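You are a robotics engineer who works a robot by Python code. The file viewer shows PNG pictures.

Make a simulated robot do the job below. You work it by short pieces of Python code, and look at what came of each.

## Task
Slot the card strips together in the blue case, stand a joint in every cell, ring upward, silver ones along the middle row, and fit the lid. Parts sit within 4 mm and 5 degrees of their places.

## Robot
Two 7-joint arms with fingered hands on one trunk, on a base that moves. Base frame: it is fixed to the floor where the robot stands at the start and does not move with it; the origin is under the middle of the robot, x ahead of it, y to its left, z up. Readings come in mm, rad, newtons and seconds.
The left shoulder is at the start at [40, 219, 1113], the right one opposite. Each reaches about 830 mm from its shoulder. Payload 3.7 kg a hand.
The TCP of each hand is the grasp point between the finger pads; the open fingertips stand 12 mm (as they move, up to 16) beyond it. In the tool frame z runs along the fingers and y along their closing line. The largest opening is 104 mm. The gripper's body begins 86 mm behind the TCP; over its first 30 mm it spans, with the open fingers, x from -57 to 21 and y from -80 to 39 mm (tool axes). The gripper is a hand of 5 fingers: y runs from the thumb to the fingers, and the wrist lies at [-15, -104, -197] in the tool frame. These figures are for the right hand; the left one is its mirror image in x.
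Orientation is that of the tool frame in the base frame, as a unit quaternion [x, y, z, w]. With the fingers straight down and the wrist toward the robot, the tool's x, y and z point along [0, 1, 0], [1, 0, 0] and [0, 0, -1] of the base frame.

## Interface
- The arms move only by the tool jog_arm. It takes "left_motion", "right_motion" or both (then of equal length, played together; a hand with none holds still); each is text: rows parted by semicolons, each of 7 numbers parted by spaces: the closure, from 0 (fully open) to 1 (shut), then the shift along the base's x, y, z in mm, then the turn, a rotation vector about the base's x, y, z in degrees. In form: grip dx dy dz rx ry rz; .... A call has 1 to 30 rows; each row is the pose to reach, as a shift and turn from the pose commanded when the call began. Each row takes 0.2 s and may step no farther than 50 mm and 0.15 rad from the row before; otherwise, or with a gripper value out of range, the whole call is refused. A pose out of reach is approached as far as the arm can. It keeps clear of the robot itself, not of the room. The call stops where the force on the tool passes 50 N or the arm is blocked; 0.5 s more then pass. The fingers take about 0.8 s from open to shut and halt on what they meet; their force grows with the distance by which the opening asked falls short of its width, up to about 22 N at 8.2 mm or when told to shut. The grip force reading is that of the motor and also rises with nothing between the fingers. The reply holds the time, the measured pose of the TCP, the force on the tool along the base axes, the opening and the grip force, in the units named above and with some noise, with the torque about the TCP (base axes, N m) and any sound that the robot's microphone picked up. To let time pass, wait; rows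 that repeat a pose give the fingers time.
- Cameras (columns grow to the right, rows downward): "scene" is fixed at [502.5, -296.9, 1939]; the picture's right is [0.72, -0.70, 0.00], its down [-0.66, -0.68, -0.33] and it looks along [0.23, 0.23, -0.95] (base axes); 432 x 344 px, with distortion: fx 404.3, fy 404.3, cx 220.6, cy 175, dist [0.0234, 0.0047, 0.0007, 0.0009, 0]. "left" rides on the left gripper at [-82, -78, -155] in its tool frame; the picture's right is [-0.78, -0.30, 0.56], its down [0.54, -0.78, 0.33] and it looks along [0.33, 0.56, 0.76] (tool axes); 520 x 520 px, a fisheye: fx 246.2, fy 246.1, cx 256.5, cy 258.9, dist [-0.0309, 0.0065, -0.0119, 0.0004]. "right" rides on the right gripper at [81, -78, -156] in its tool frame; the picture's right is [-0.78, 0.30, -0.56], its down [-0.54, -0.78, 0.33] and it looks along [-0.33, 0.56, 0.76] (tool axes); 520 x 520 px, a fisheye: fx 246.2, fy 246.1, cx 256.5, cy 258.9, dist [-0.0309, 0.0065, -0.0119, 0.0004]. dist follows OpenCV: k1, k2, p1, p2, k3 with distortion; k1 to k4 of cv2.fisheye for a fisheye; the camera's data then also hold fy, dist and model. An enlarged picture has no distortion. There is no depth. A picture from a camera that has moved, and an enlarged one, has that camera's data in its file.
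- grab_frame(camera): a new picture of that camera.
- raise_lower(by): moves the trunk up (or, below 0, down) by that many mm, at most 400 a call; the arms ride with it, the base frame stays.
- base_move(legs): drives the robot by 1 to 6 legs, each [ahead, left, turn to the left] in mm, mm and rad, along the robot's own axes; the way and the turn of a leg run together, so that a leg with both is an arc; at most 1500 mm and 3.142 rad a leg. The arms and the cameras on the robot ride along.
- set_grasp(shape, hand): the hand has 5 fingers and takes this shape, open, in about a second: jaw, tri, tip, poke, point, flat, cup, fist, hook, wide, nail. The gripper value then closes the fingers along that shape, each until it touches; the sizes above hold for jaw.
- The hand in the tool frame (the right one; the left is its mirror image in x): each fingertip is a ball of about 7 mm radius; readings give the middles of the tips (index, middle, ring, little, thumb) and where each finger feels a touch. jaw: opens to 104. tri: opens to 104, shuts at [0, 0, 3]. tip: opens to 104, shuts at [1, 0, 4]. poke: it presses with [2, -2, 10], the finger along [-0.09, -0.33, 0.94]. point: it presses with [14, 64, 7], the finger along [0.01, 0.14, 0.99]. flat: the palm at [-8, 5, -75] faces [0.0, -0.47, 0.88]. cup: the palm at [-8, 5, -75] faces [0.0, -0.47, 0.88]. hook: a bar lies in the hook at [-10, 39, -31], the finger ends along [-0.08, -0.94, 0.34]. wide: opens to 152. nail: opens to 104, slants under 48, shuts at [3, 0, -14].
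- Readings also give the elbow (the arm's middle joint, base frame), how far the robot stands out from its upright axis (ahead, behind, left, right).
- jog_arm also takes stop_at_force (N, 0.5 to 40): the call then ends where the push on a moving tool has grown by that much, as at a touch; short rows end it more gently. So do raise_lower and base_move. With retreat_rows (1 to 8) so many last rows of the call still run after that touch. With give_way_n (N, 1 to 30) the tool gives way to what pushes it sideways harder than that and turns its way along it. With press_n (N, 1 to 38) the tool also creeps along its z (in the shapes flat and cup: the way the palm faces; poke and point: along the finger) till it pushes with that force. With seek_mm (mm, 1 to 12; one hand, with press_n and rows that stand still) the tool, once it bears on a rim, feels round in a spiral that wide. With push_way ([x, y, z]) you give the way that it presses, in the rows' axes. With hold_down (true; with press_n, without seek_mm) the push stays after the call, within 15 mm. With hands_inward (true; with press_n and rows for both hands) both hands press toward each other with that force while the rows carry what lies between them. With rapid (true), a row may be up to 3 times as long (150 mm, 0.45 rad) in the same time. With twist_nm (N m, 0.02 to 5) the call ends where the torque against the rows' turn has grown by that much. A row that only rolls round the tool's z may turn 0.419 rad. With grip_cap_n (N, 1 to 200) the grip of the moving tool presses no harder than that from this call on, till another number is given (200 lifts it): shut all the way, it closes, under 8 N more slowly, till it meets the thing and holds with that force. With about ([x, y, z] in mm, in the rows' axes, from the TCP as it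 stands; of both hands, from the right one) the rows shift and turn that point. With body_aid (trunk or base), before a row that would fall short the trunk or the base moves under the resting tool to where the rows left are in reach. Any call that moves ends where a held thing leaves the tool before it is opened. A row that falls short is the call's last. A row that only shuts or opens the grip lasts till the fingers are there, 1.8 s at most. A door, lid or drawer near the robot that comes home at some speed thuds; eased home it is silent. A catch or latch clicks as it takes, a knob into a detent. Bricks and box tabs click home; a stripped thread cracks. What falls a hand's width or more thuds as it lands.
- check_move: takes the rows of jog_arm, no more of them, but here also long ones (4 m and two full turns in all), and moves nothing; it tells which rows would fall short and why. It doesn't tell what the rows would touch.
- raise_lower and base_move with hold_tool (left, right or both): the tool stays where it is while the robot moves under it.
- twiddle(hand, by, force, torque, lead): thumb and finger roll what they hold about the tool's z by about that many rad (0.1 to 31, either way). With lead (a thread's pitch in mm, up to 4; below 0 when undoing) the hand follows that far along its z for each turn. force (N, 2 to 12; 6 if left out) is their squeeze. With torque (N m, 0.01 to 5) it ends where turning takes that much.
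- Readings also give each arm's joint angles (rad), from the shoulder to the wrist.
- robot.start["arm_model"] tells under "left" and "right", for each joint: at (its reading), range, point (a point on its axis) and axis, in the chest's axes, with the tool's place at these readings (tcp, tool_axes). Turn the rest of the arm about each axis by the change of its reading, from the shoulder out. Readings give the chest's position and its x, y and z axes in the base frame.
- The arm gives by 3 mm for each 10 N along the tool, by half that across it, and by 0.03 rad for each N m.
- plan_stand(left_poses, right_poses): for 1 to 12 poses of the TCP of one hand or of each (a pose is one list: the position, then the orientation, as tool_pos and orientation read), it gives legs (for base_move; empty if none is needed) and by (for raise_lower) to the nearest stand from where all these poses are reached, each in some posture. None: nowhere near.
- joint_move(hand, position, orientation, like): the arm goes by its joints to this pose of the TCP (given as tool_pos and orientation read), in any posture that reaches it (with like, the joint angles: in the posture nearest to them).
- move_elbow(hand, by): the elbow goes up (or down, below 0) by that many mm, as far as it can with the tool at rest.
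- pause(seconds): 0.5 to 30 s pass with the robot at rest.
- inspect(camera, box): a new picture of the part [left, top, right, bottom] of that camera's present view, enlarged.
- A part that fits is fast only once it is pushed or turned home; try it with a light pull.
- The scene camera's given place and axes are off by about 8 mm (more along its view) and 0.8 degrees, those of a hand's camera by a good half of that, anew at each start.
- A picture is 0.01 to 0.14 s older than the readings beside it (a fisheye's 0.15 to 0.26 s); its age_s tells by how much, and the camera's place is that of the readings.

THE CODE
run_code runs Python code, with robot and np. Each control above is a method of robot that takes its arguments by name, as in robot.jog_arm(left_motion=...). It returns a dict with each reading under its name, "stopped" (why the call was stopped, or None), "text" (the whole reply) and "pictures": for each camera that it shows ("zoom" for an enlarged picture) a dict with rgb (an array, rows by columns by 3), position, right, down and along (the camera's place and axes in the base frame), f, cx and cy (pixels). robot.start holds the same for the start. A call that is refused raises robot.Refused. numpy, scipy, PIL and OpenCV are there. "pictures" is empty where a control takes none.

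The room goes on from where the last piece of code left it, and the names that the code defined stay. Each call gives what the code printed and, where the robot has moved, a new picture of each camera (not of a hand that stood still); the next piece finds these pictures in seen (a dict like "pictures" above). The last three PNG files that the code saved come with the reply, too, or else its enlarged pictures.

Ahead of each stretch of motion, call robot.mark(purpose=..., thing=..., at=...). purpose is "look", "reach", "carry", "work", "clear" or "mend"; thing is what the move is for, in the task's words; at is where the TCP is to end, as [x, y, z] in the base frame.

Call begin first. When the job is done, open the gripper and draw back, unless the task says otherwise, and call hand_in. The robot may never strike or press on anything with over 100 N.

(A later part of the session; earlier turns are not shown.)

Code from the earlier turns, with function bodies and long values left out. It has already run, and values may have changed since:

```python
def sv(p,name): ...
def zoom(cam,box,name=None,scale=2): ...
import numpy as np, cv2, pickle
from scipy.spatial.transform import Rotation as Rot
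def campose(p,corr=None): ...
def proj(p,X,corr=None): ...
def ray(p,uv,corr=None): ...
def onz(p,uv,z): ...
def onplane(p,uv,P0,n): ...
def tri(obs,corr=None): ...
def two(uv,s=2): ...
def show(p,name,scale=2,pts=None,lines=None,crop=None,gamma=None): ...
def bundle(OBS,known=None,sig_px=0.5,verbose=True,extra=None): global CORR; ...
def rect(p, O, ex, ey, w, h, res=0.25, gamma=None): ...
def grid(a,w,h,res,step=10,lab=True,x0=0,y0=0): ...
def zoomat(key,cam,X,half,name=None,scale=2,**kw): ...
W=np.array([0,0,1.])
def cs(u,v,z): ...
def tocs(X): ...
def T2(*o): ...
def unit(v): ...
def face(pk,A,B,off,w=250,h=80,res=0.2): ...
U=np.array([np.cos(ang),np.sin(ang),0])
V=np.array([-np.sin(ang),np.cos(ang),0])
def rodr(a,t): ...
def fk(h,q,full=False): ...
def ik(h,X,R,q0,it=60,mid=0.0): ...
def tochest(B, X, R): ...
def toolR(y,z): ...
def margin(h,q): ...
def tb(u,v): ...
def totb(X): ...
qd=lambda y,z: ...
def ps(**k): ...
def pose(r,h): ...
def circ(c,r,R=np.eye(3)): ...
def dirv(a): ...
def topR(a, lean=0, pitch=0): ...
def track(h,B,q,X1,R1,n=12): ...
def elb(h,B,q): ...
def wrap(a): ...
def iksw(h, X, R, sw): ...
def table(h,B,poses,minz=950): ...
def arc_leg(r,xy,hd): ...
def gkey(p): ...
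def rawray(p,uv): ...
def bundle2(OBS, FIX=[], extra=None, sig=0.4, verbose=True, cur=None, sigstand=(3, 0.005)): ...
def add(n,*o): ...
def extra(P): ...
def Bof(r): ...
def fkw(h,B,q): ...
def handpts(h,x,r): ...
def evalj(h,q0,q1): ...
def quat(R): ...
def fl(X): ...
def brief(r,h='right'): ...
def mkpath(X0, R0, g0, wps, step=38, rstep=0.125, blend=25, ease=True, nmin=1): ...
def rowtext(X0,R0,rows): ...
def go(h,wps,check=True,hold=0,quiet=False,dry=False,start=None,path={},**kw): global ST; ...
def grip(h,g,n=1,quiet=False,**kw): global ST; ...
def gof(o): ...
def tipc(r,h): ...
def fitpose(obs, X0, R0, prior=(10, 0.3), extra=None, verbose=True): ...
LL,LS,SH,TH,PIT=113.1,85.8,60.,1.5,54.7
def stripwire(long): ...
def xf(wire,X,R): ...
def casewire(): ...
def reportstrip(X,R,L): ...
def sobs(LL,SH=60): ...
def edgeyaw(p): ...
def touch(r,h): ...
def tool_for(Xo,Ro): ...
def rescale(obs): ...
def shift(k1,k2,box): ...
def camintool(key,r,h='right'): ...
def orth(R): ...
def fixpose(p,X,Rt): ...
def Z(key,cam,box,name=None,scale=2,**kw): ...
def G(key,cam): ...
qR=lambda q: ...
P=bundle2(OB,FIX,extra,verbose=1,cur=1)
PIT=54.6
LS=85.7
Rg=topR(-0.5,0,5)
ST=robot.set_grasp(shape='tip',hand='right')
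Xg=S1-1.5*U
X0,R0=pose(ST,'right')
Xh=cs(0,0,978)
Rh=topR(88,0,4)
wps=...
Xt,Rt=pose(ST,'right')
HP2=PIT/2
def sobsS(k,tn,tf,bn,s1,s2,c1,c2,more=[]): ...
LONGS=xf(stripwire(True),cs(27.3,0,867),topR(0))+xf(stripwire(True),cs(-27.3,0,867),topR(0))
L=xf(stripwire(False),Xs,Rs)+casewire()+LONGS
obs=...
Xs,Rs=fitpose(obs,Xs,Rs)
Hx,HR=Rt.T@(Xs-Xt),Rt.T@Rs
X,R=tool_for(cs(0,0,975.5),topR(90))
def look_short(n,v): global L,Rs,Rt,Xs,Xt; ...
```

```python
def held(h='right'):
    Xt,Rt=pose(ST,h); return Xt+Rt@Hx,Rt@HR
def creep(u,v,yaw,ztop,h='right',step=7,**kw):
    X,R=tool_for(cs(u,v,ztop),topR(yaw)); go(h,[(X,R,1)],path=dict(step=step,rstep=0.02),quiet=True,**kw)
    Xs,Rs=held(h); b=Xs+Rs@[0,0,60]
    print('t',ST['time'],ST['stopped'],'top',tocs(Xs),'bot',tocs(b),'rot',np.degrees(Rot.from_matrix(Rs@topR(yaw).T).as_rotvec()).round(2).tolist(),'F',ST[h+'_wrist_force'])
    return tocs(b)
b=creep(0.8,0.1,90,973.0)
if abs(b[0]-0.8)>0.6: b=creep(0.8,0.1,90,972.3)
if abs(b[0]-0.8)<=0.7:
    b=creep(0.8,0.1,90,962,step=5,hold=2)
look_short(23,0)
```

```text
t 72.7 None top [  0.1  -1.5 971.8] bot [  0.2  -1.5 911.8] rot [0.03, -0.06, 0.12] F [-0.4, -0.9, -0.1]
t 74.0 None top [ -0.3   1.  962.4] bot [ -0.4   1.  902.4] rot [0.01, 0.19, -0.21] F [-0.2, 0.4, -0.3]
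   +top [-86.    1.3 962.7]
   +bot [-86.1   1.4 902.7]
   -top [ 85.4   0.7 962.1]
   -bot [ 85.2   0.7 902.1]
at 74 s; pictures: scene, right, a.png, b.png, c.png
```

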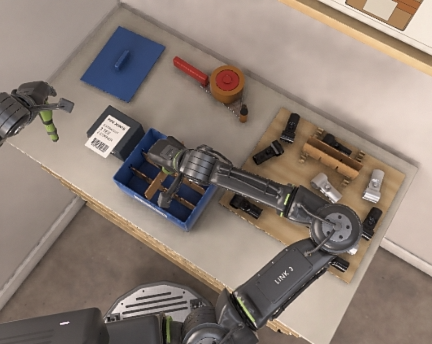

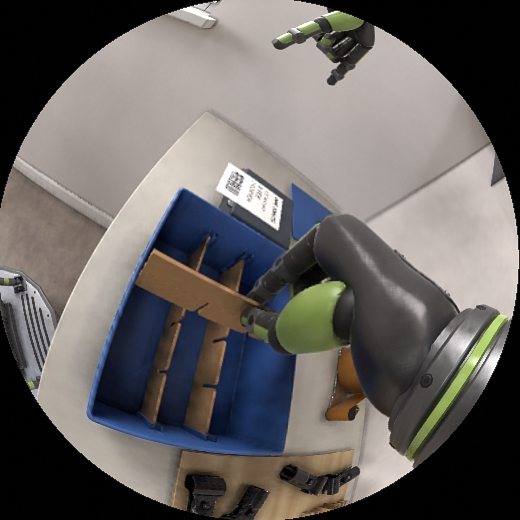

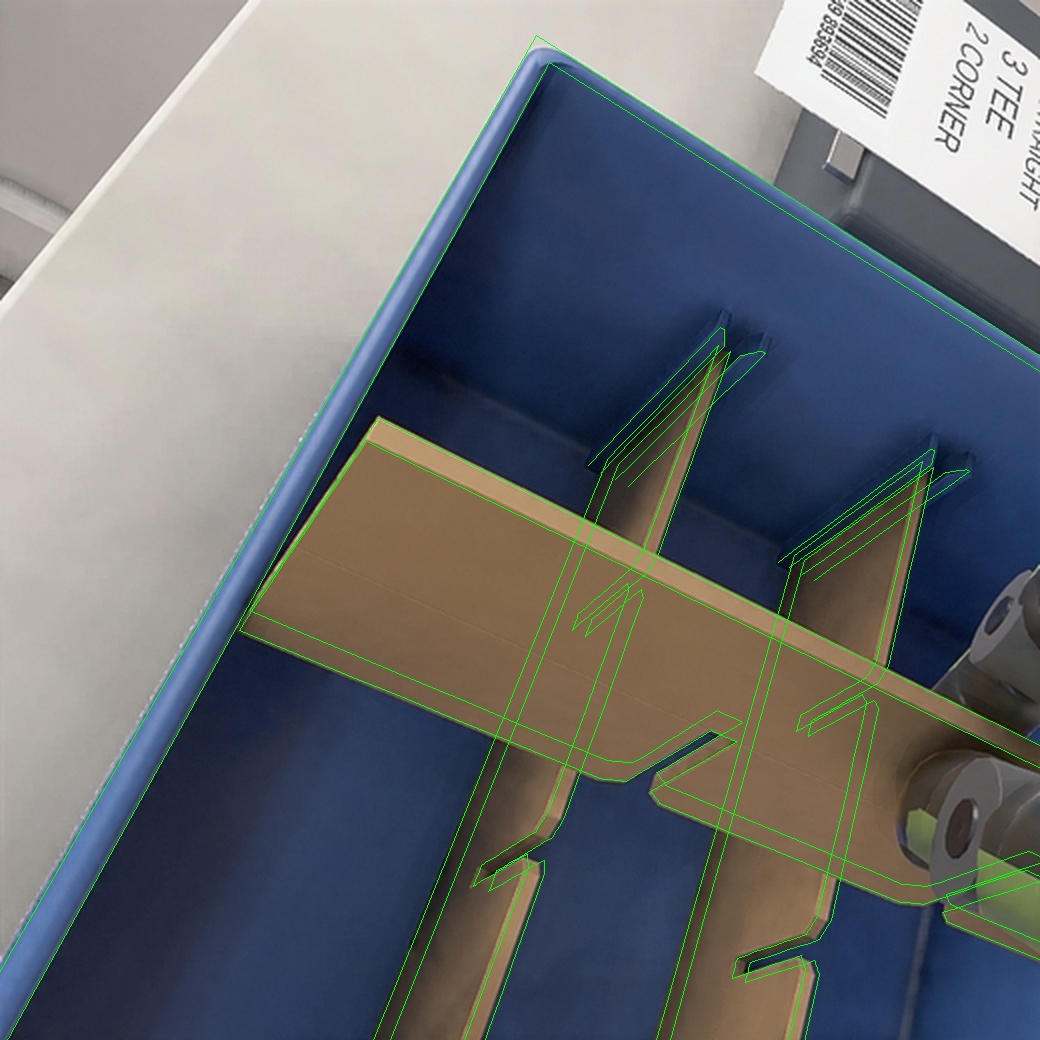

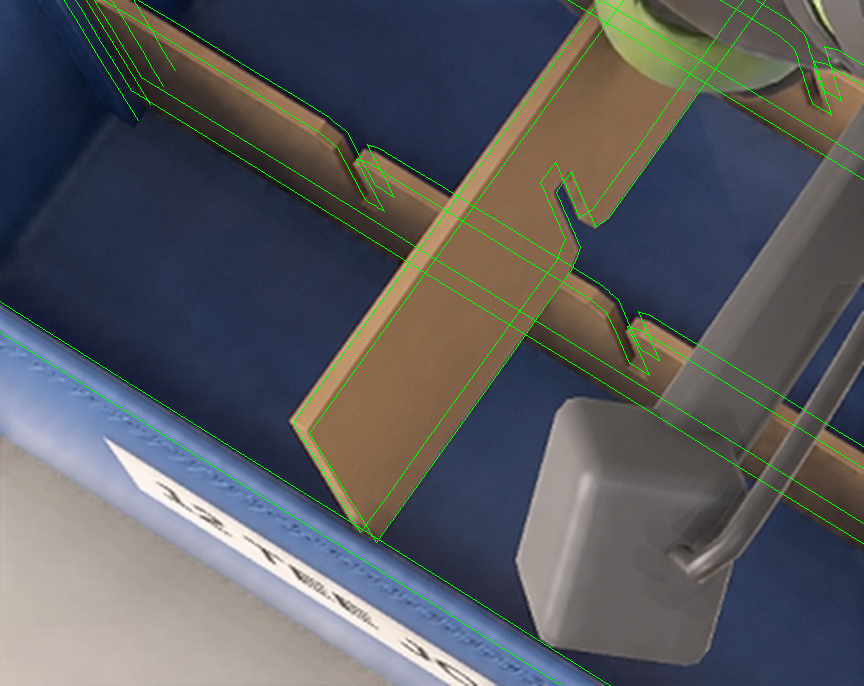

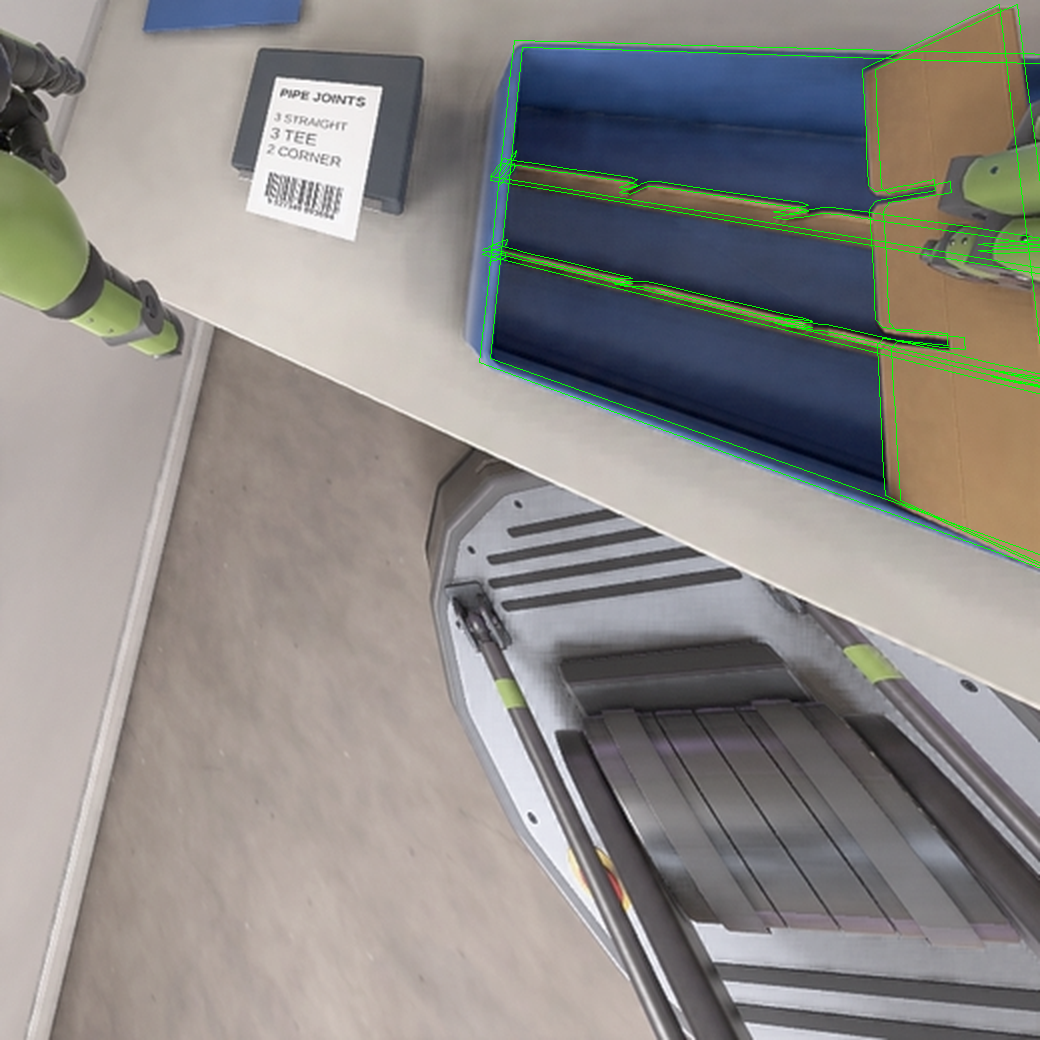

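```python
creep(0.2,0.2,90,912,step=8,hold=2,stop_at_force=3)
look_short(24,0)
```

```text
t 76.7 None top [  1.1   0.4 911.6] bot [  1.    0.5 851.6] rot [0.01, 0.19, -0.21] F [0.5, 0.0, 0.4]
   +top [-84.6   0.7 911.9]
   +bot [-84.7   0.8 851.9]
   -top [ 86.8   0.1 911.3]
   -bot [ 86.7   0.2 851.3]
at 77 s; pictures: scene, right, a.png, b.png, c.png
```

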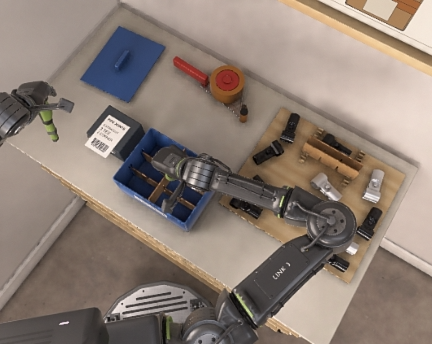

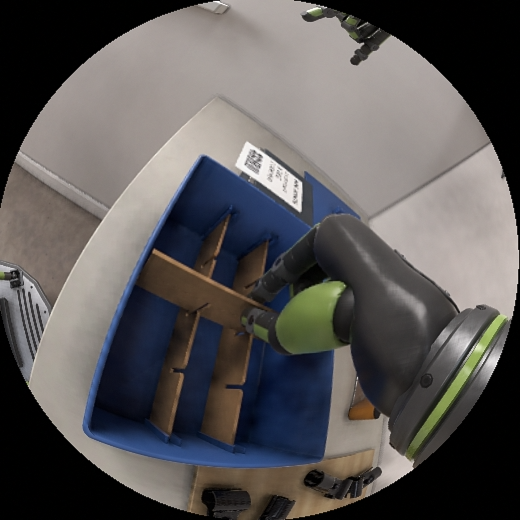

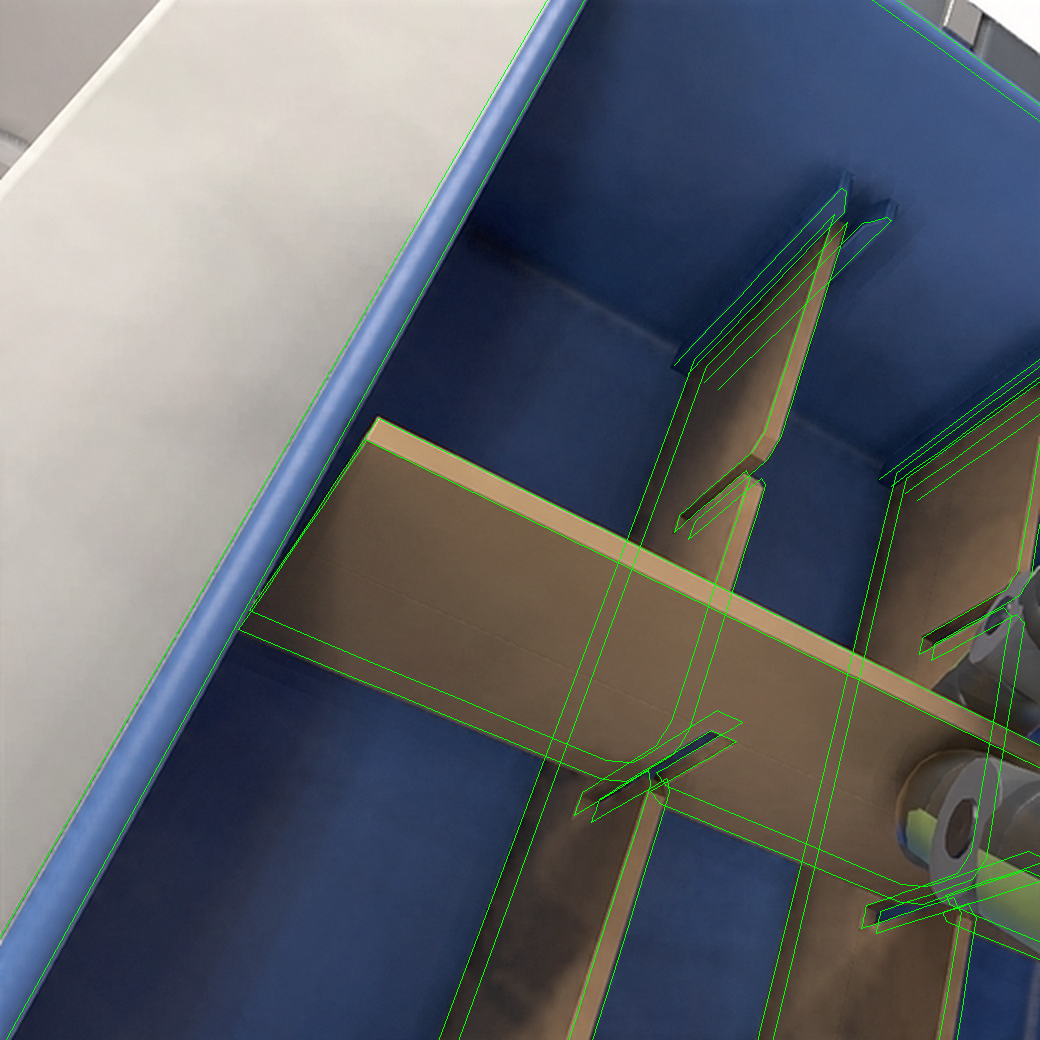

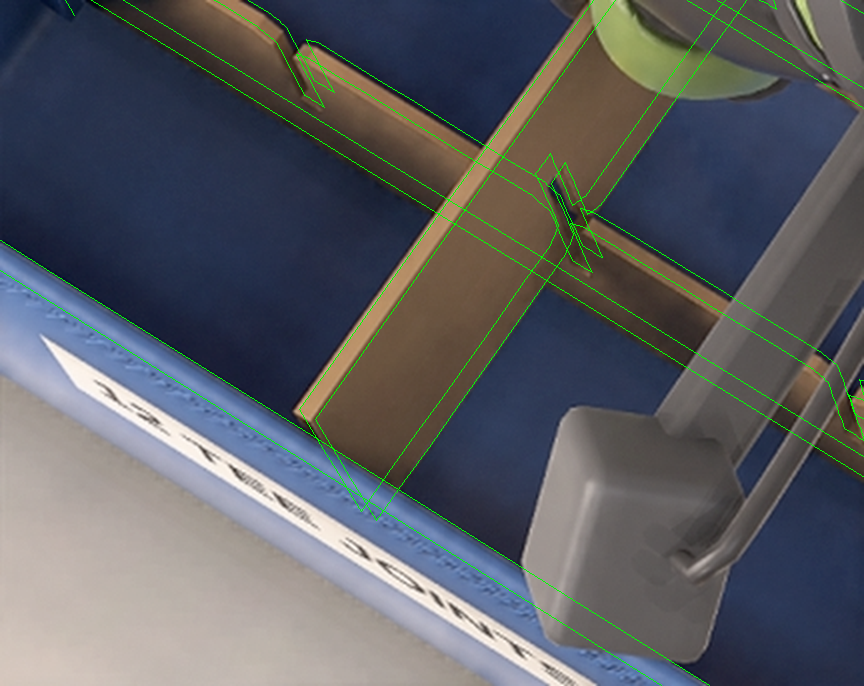

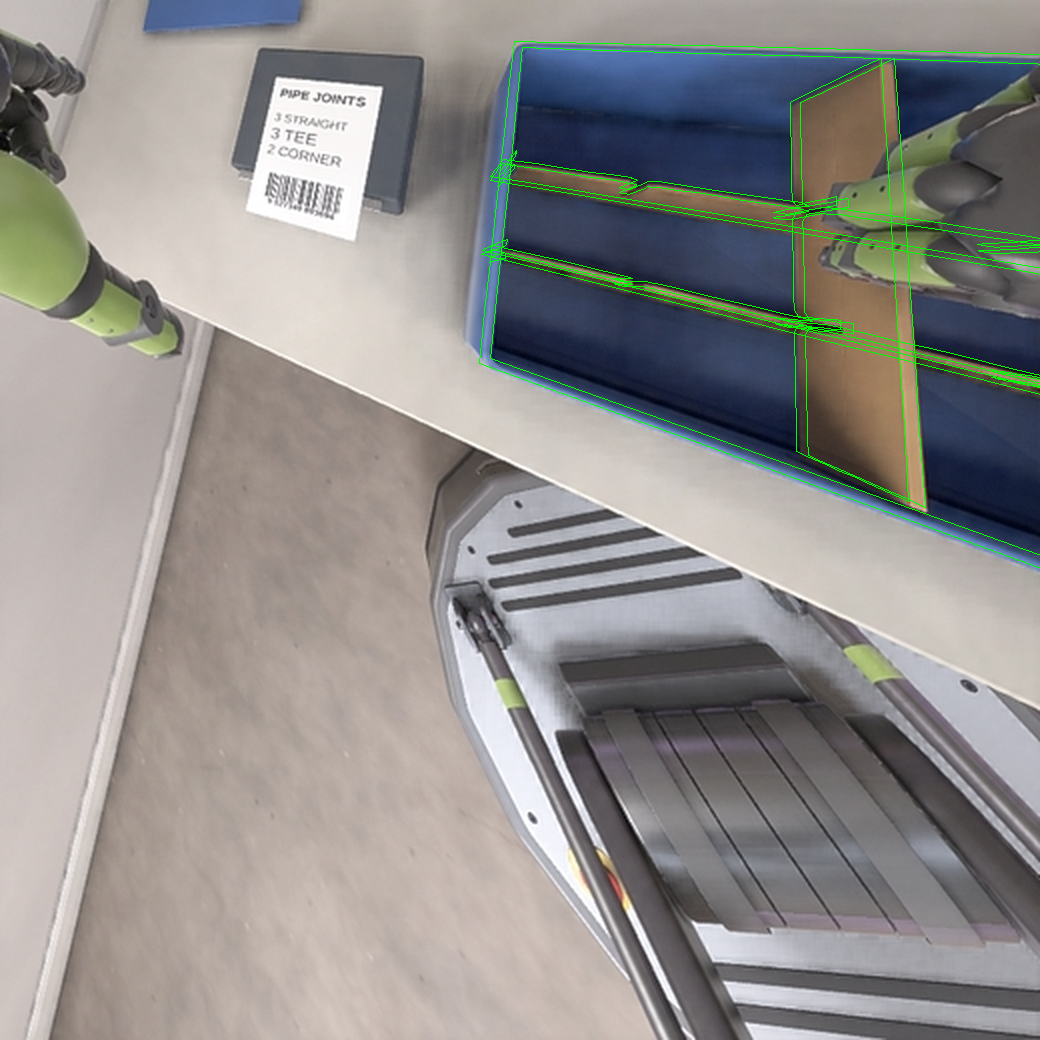

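```python
creep(0.6,0.3,90,865,step=8,hold=2,stop_at_force=3)
Xt,Rt=pose(ST,'right'); Xs,Rs=held(); L=xf(stripwire(False),Xs,Rs)+LONGS
Z('r25_a','right',[110,195,285,355],'a.png',gamma=0.7,lines=L)
Z('r25_b','right',[110,195,285,355],'b.png',gamma=0.7)
```

```text
t 79.3 None top [  1.2   0.8 865.4] bot [  1.4   1.  805.4] rot [0.26, -0.16, 0.23] F [1.1, -0.7, 0.3]
at 79 s; pictures: scene, right, a.png, b.png
```

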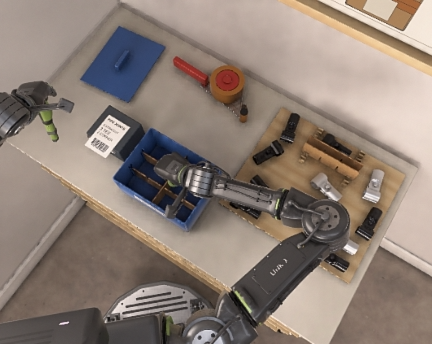

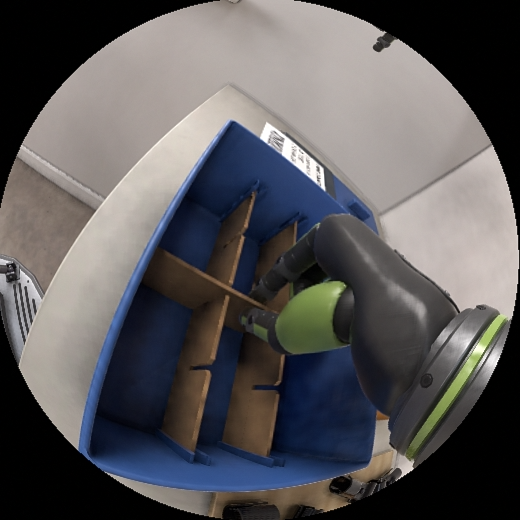

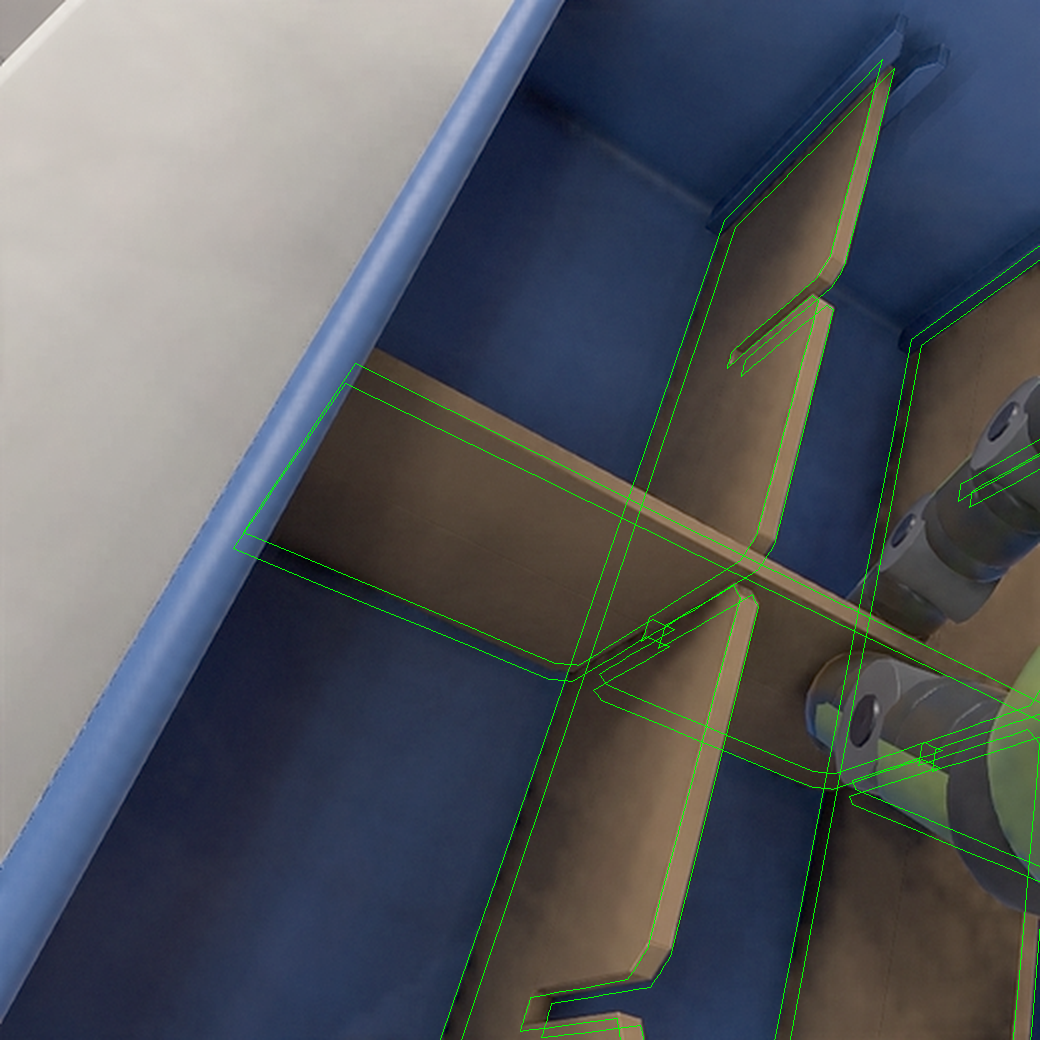

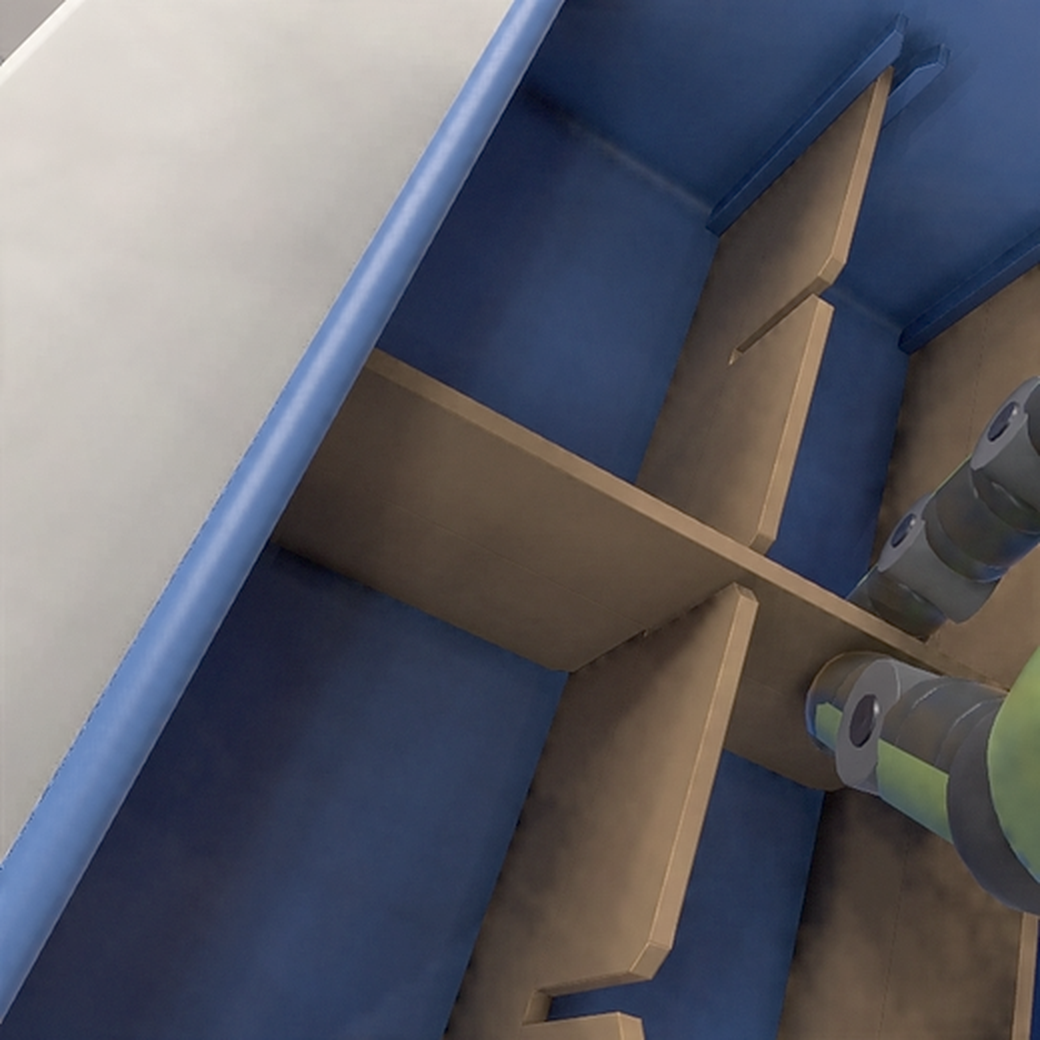

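```python
def fetch_short(n,Sl,Sr,du):
    global Xg,Rg
    Sc=(Sl+Sr)/2; Xg=Sc+du*U; Xg[2]=862.5; Rg=topR(-0.6,0,5)
    X0,R0=pose(ST,'right')
    robot.mark(purpose='clear',thing='short card strip',at=fl(X0+[0,0,95]))
    grip('right',gof(15),quiet=True)
    robot.mark(purpose='reach',thing='next short card strip',at=fl(Xg))
    go('right',[(X0+[0,0,90],R0,gof(15),30),(tb(830,-350)+955*W,topR(20,0,5),gof(15),50),(Xg+[0,0,60]-10*U,Rg,gof(15),20),(Xg+[0,0,30]-1*U,Rg,gof(15))],hold=2)
    tp=tipc(ST,'right')
    Z('r%d'%n,'right',[125,175,345,415],'a.png',lines=[[Sl,Sr]]+sum([circ(t,7) for t in tp[[0,4]]],[]))
    Z('s%d'%n,'scene',[112,122,228,234],'b.png',lines=LONGS+sum([xf(stripwire(False),cs(0,v,867),topR(90)) for v in PLACED],[]),gamma=0.7)
PLACED=[0]
fetch_short(26,P['S2_l'],P['S2_r'],-1.0)
```

```text
t 84.8 stopped None | tcp uvz [ 942.4 -453.9  892.2] case [ 295.2 -357.7] yaw -0.5 z-axis [0.078, -0.006, -0.997] | F [-0.3, 0.0, 0.2] M [-0.02, 0.04, -0.02] open 15.7 gf 0.0
   q [1.88, 1.6, -1.96, 1.58, 1.0, -0.98, 0.91] elbow [ 585. -643. 1107.] chest z 1109.9 tips [[1.4, 14.8, 3.4], [-8.4, -3.7, -46.8], [-24.6, -7.5, -55.0], [-36.5, -9.3, -62.6], [0.7, -15.3, 2.5]]
   > left_mean force: [0.31, 0.41, -0.29]
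   > right_mean force: [0.32, 0.29, -0.32]
   > right joints allow a turn about the tool's z of: [2.094, -1.745]
   err [-1.9 -1.2 -0.3] [-0.39, 0.47, 0.04] rows 20
at 85 s; pictures: scene, right, a.png, b.png
```

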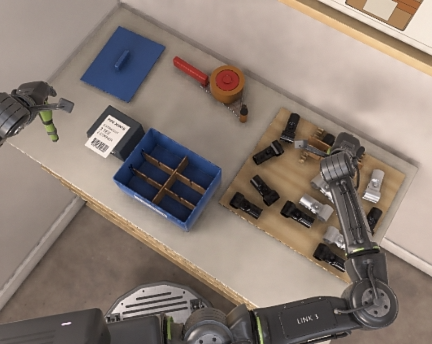

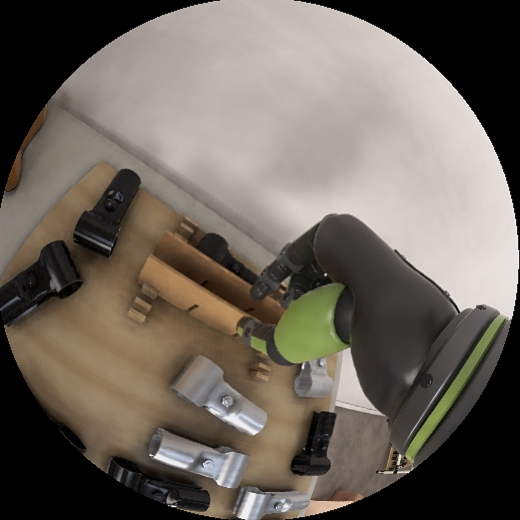

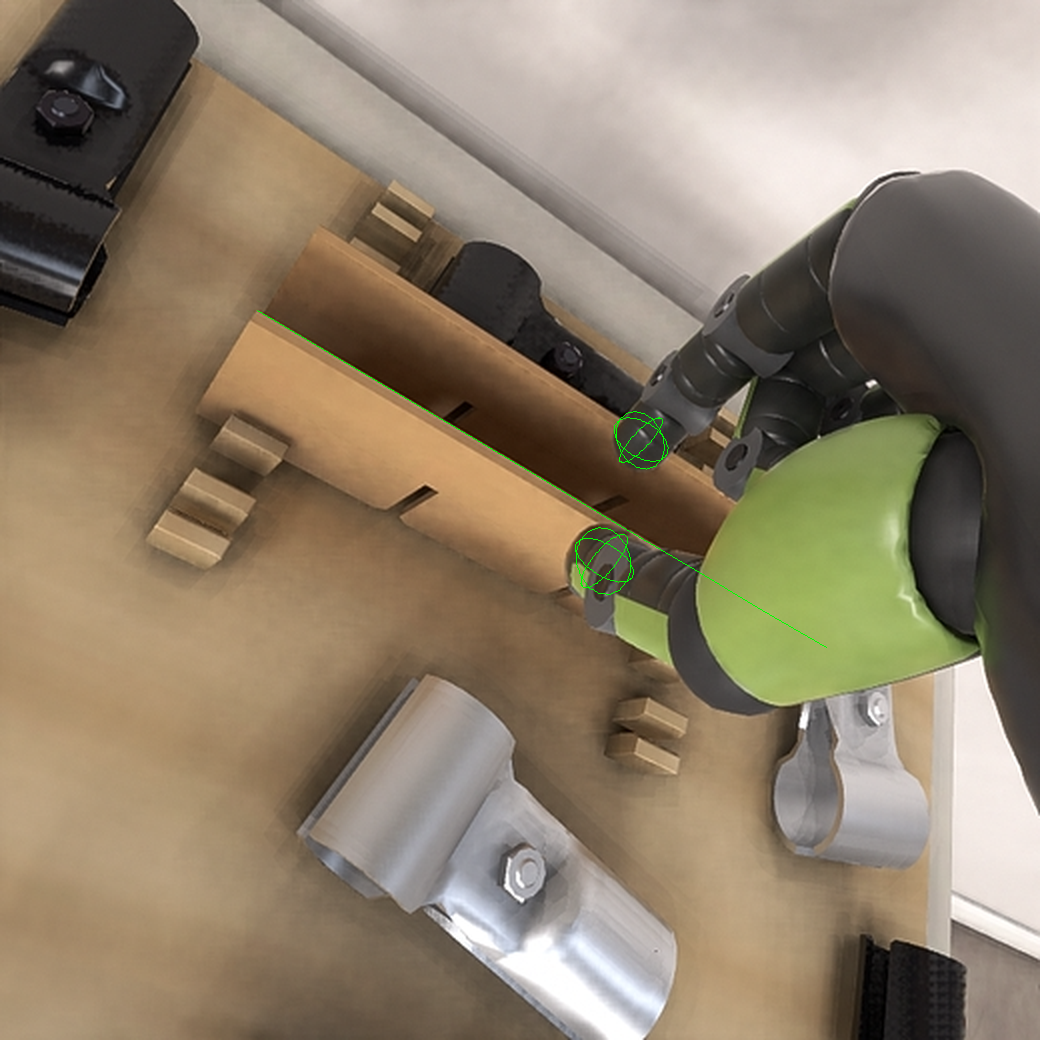

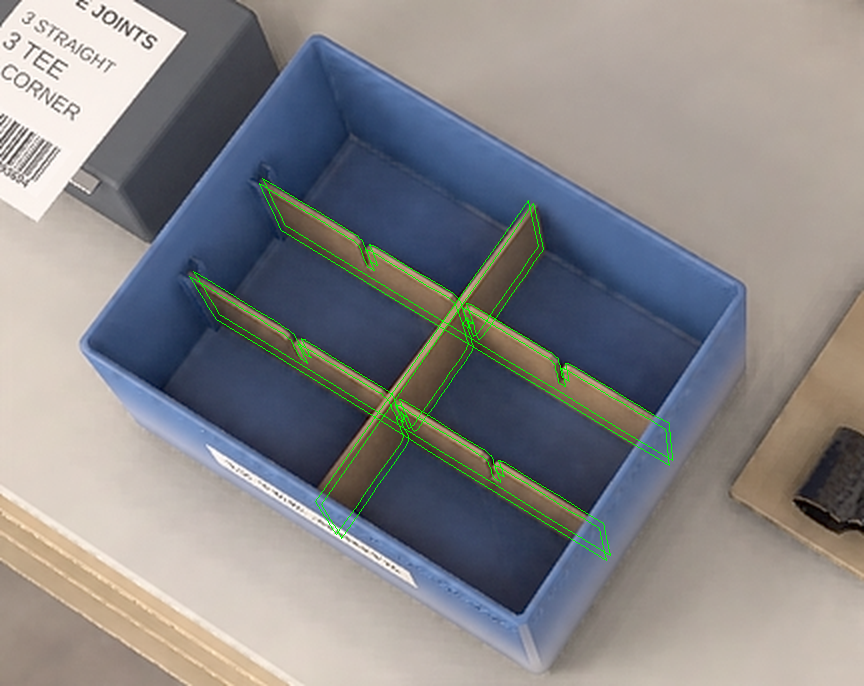

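```python
def pick_carry_short(n,v):
    global Xt,Rt
    go('right',[(Xg,Rg,gof(15))],path=dict(step=18),quiet=True)
    grip('right',1.0,grip_cap_n=7)
    t=touch(ST,'right'); assert t and t.count('-,')==3 and ST['right_grasp_force']>4,t
    X0,R0=pose(ST,'right')
    Xh=cs(0,v,976); Rh=topR(85,0,5.5)
    robot.mark(purpose='carry',thing='short card strip',at=fl(cs(0,v,862)))
    wps=[(X0+[0,0,35],R0,1),(X0+[0,0,100]-5*U,R0,1,30),(tb(750,-240+v/2)+998*W,topR(50,0,5),1,60),(Xh+[0,0,10]+10*U-12*V,Rh,1,15),(Xh,Rh,1)]
    go('right',wps,hold=3)
    Xt,Rt=pose(ST,'right')
    Z('r%d_a'%n,'right',[110,195,265,335],'a.png',gamma=0.8)
    zoomat('s%d'%n,'scene',cs(-60,v,950),20,'b.png',gamma=0.8)
pick_carry_short(27,PIT)
Z('l27','left',[420,225,505,340],'c.png',gamma=0.8)
```

```text
t 87.0 stopped None | tcp uvz [ 946.7 -453.1  864. ] case [ 299.5 -356.8] yaw -0.5 z-axis [0.092, 0.006, -0.996] | F [-0.1, -0.3, 0.7] M [0.01, -0.04, 0.01] open 0.0 gf 6.7
   q [1.82, 1.58, -2.0, 1.56, 0.96, -0.88, 0.98] elbow [ 589. -642. 1108.] chest z 1109.9 tips [[2.0, 5.5, 3.4], [-9.1, -4.5, -49.2], [-24.9, -6.7, -55.9], [-36.5, -8.3, -62.9], [0.3, -9.4, 2.8]]
   > left_mean force: [0.0, -0.07, -0.05]
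   > right_mean force: [-0.03, -0.02, 0.1]
   > right_touch: [[2.4, 0.6, 3.5], -, -, -, [0.1, -2.8, 4.0]]
   > right joints allow a turn about the tool's z of: [2.094, -1.745]
t 91.4 stopped None | tcp uvz [647.2 -41.1 975.8] case [ 0.  55.1] yaw 84.7 z-axis [0.006, 0.096, -0.995] | F [0.1, 0.1, 0.2] M [0.01, 0.01, -0.01] open 0.0 gf 7.1
   q [1.86, 0.92, -1.76, 1.95, 1.51, -0.83, 0.35] elbow [ 676. -459. 1167.] chest z 1112.0 tips [[2.0, 5.5, 3.4], [-9.3, -1.9, -57.9], [-24.8, -5.0, -65.2], [-37.0, -5.2, -70.2], [-0.6, -8.3, 2.6]]
   > left_mean force: [-0.19, 0.26, 0.13]
   > right_mean force: [-0.19, -0.27, -0.12]
   > right_touch: [[0.8, -0.6, 4.7], -, -, -, [0.4, -2.7, 3.2]]
   > right joints allow a turn about the tool's z of: [2.793, -2.967]
   err [-0.1  0.5 -0.2] [0.01, 0.16, -0.25] rows 21
at 91 s; pictures: scene, right, a.png, b.png, c.png
```

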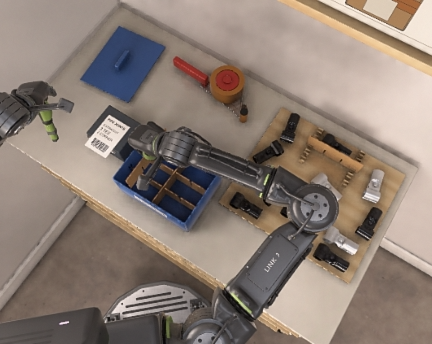

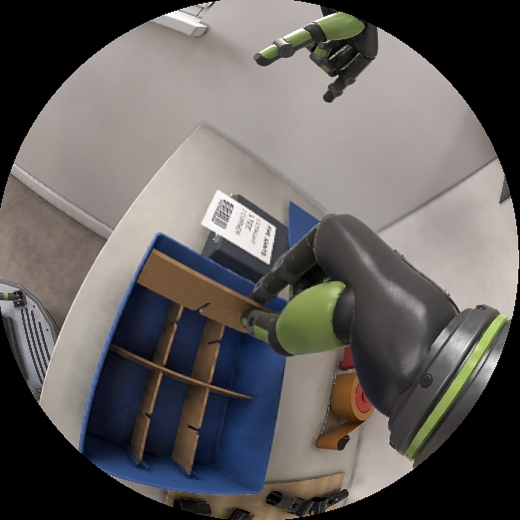

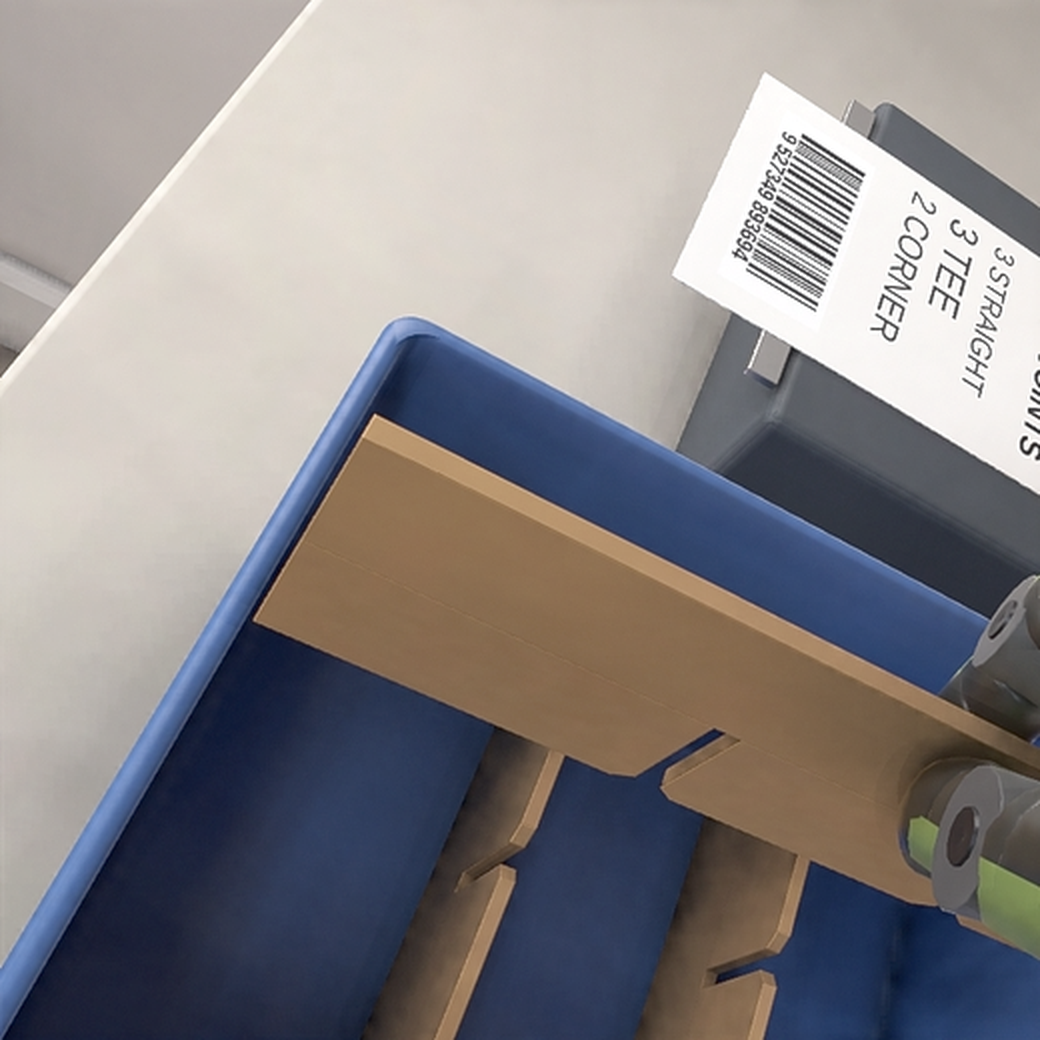

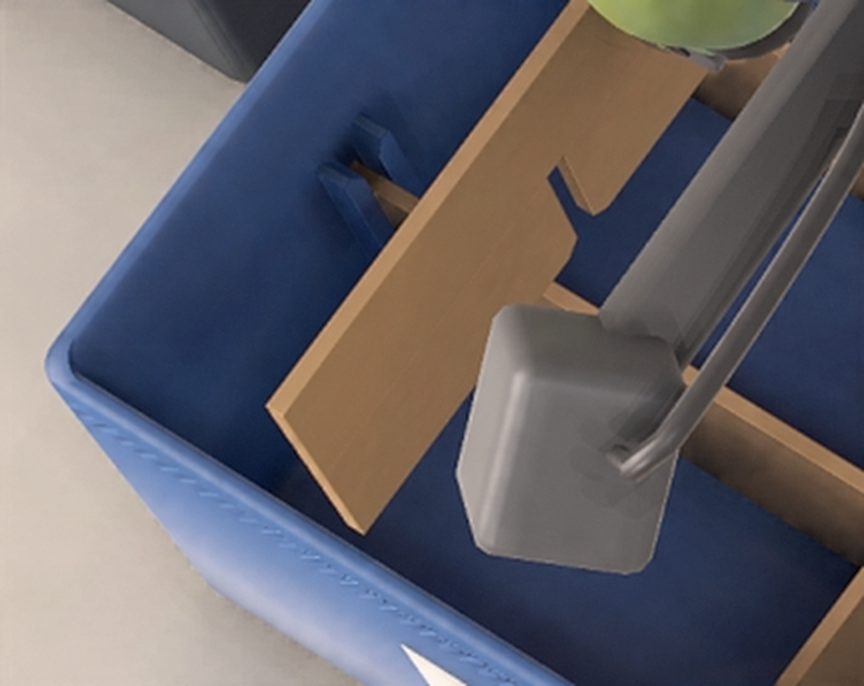

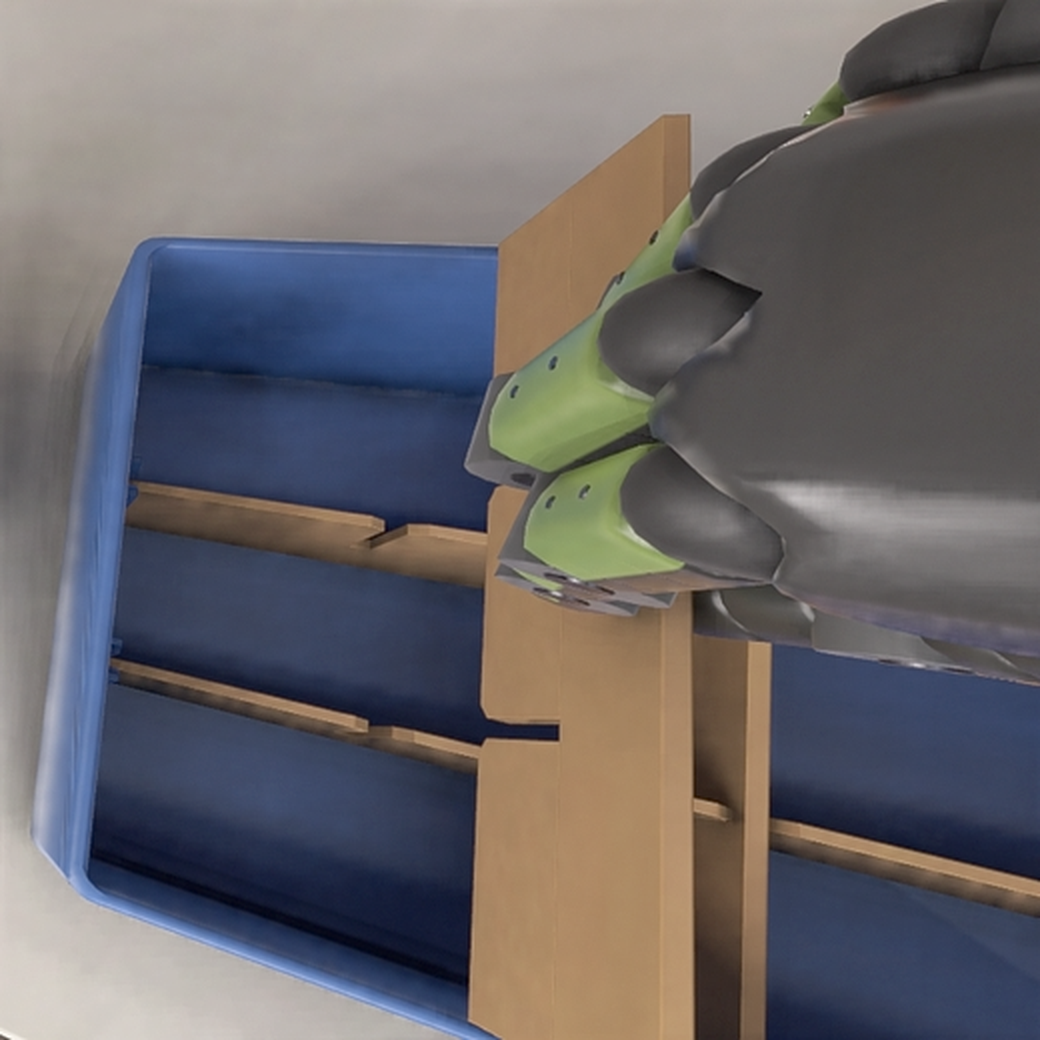

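```python
obs=sobsS('r27_a',(363,437),(374,414),(253,621),(719,730),(741,740),(636,775),(662,787),[('r27_a',(1039,748),(LS,TH,0),(-LS,TH,0)),
 ('s27',(266,406),(LS,TH,0)),('s27',(362,534),(LS,-TH,60)),('s27',(285,417),(LS,-TH,0)),('l27',(499,244),(-LS,TH,60)),('l27',(664,115),(-LS,TH,0)),('l27',(690,114),(-LS,-TH,0)),('l27',(469,1019),(LS,TH,60))])
Xs,Rs=fitpose(obs,cs(0,PIT,981),topR(90)); reportstrip(Xs,Rs,LS); Hx,HR=Rt.T@(Xs-Xt),Rt.T@Rs; print(Hx,np.degrees(Rot.from_matrix(HR).as_rotvec()))
print('near wall',[tocs(onz('r27_a',two(uv),909.5)) for uv in ((396,352),(8,1030))])
b=creep(0.2,PIT+0.2,90,973.5,step=6,hold=2)
def look_short(n,lbox=[420,225,505,340]):
    global Xt,Rt,Xs,Rs,L
    Xt,Rt=pose(ST,'right'); Xs,Rs=held(); reportstrip(Xs,Rs,LS); L=xf(stripwire(False),Xs,Rs)+casewire()[:2]+LONGS
    Z('r%d_a'%n,'right',[110,195,265,335],'a.png',gamma=0.8,lines=L)
    zoomat('s%d'%n,'scene',Xs+Rs@[60,0,30],20,'b.png',gamma=0.8,lines=L)
look_short(28)
```

```text
sd [0.15, 0.19, 0.32] [0.22, 0.2, 0.12]
res [0.16, 0.16, 0.57, 0.61, 0.14, 0.31, 0.6, -0.29, 0.67, 0.33, 0.51, 0.72, 1.08, 0.95, 0.41]
   +top [-85.8  54.5 982.9]
   +bot [-86.   56.  922.9]
   -top [ 85.6  53.2 982.2]
   -bot [ 85.4  54.7 922.2]
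[ 0.1 -0.6 -6.8] [ 4.1  0.4 -4.8]
near wall [array([-87. , 111.1, 909.5]), array([-86.3,   2. , 909.5])]
t 92.6 None top [  0.8  53.9 972.4] bot [  1.   53.8 912.4] rot [0.0, -0.14, -0.23] F [-0.3, -0.1, -0.3]
   +top [-84.9  54.2 972.2]
   +bot [-84.7  54.2 912.2]
   -top [ 86.5  53.5 972.6]
   -bot [ 86.7  53.5 912.6]
at 93 s; pictures: scene, right, a.png, b.png
```

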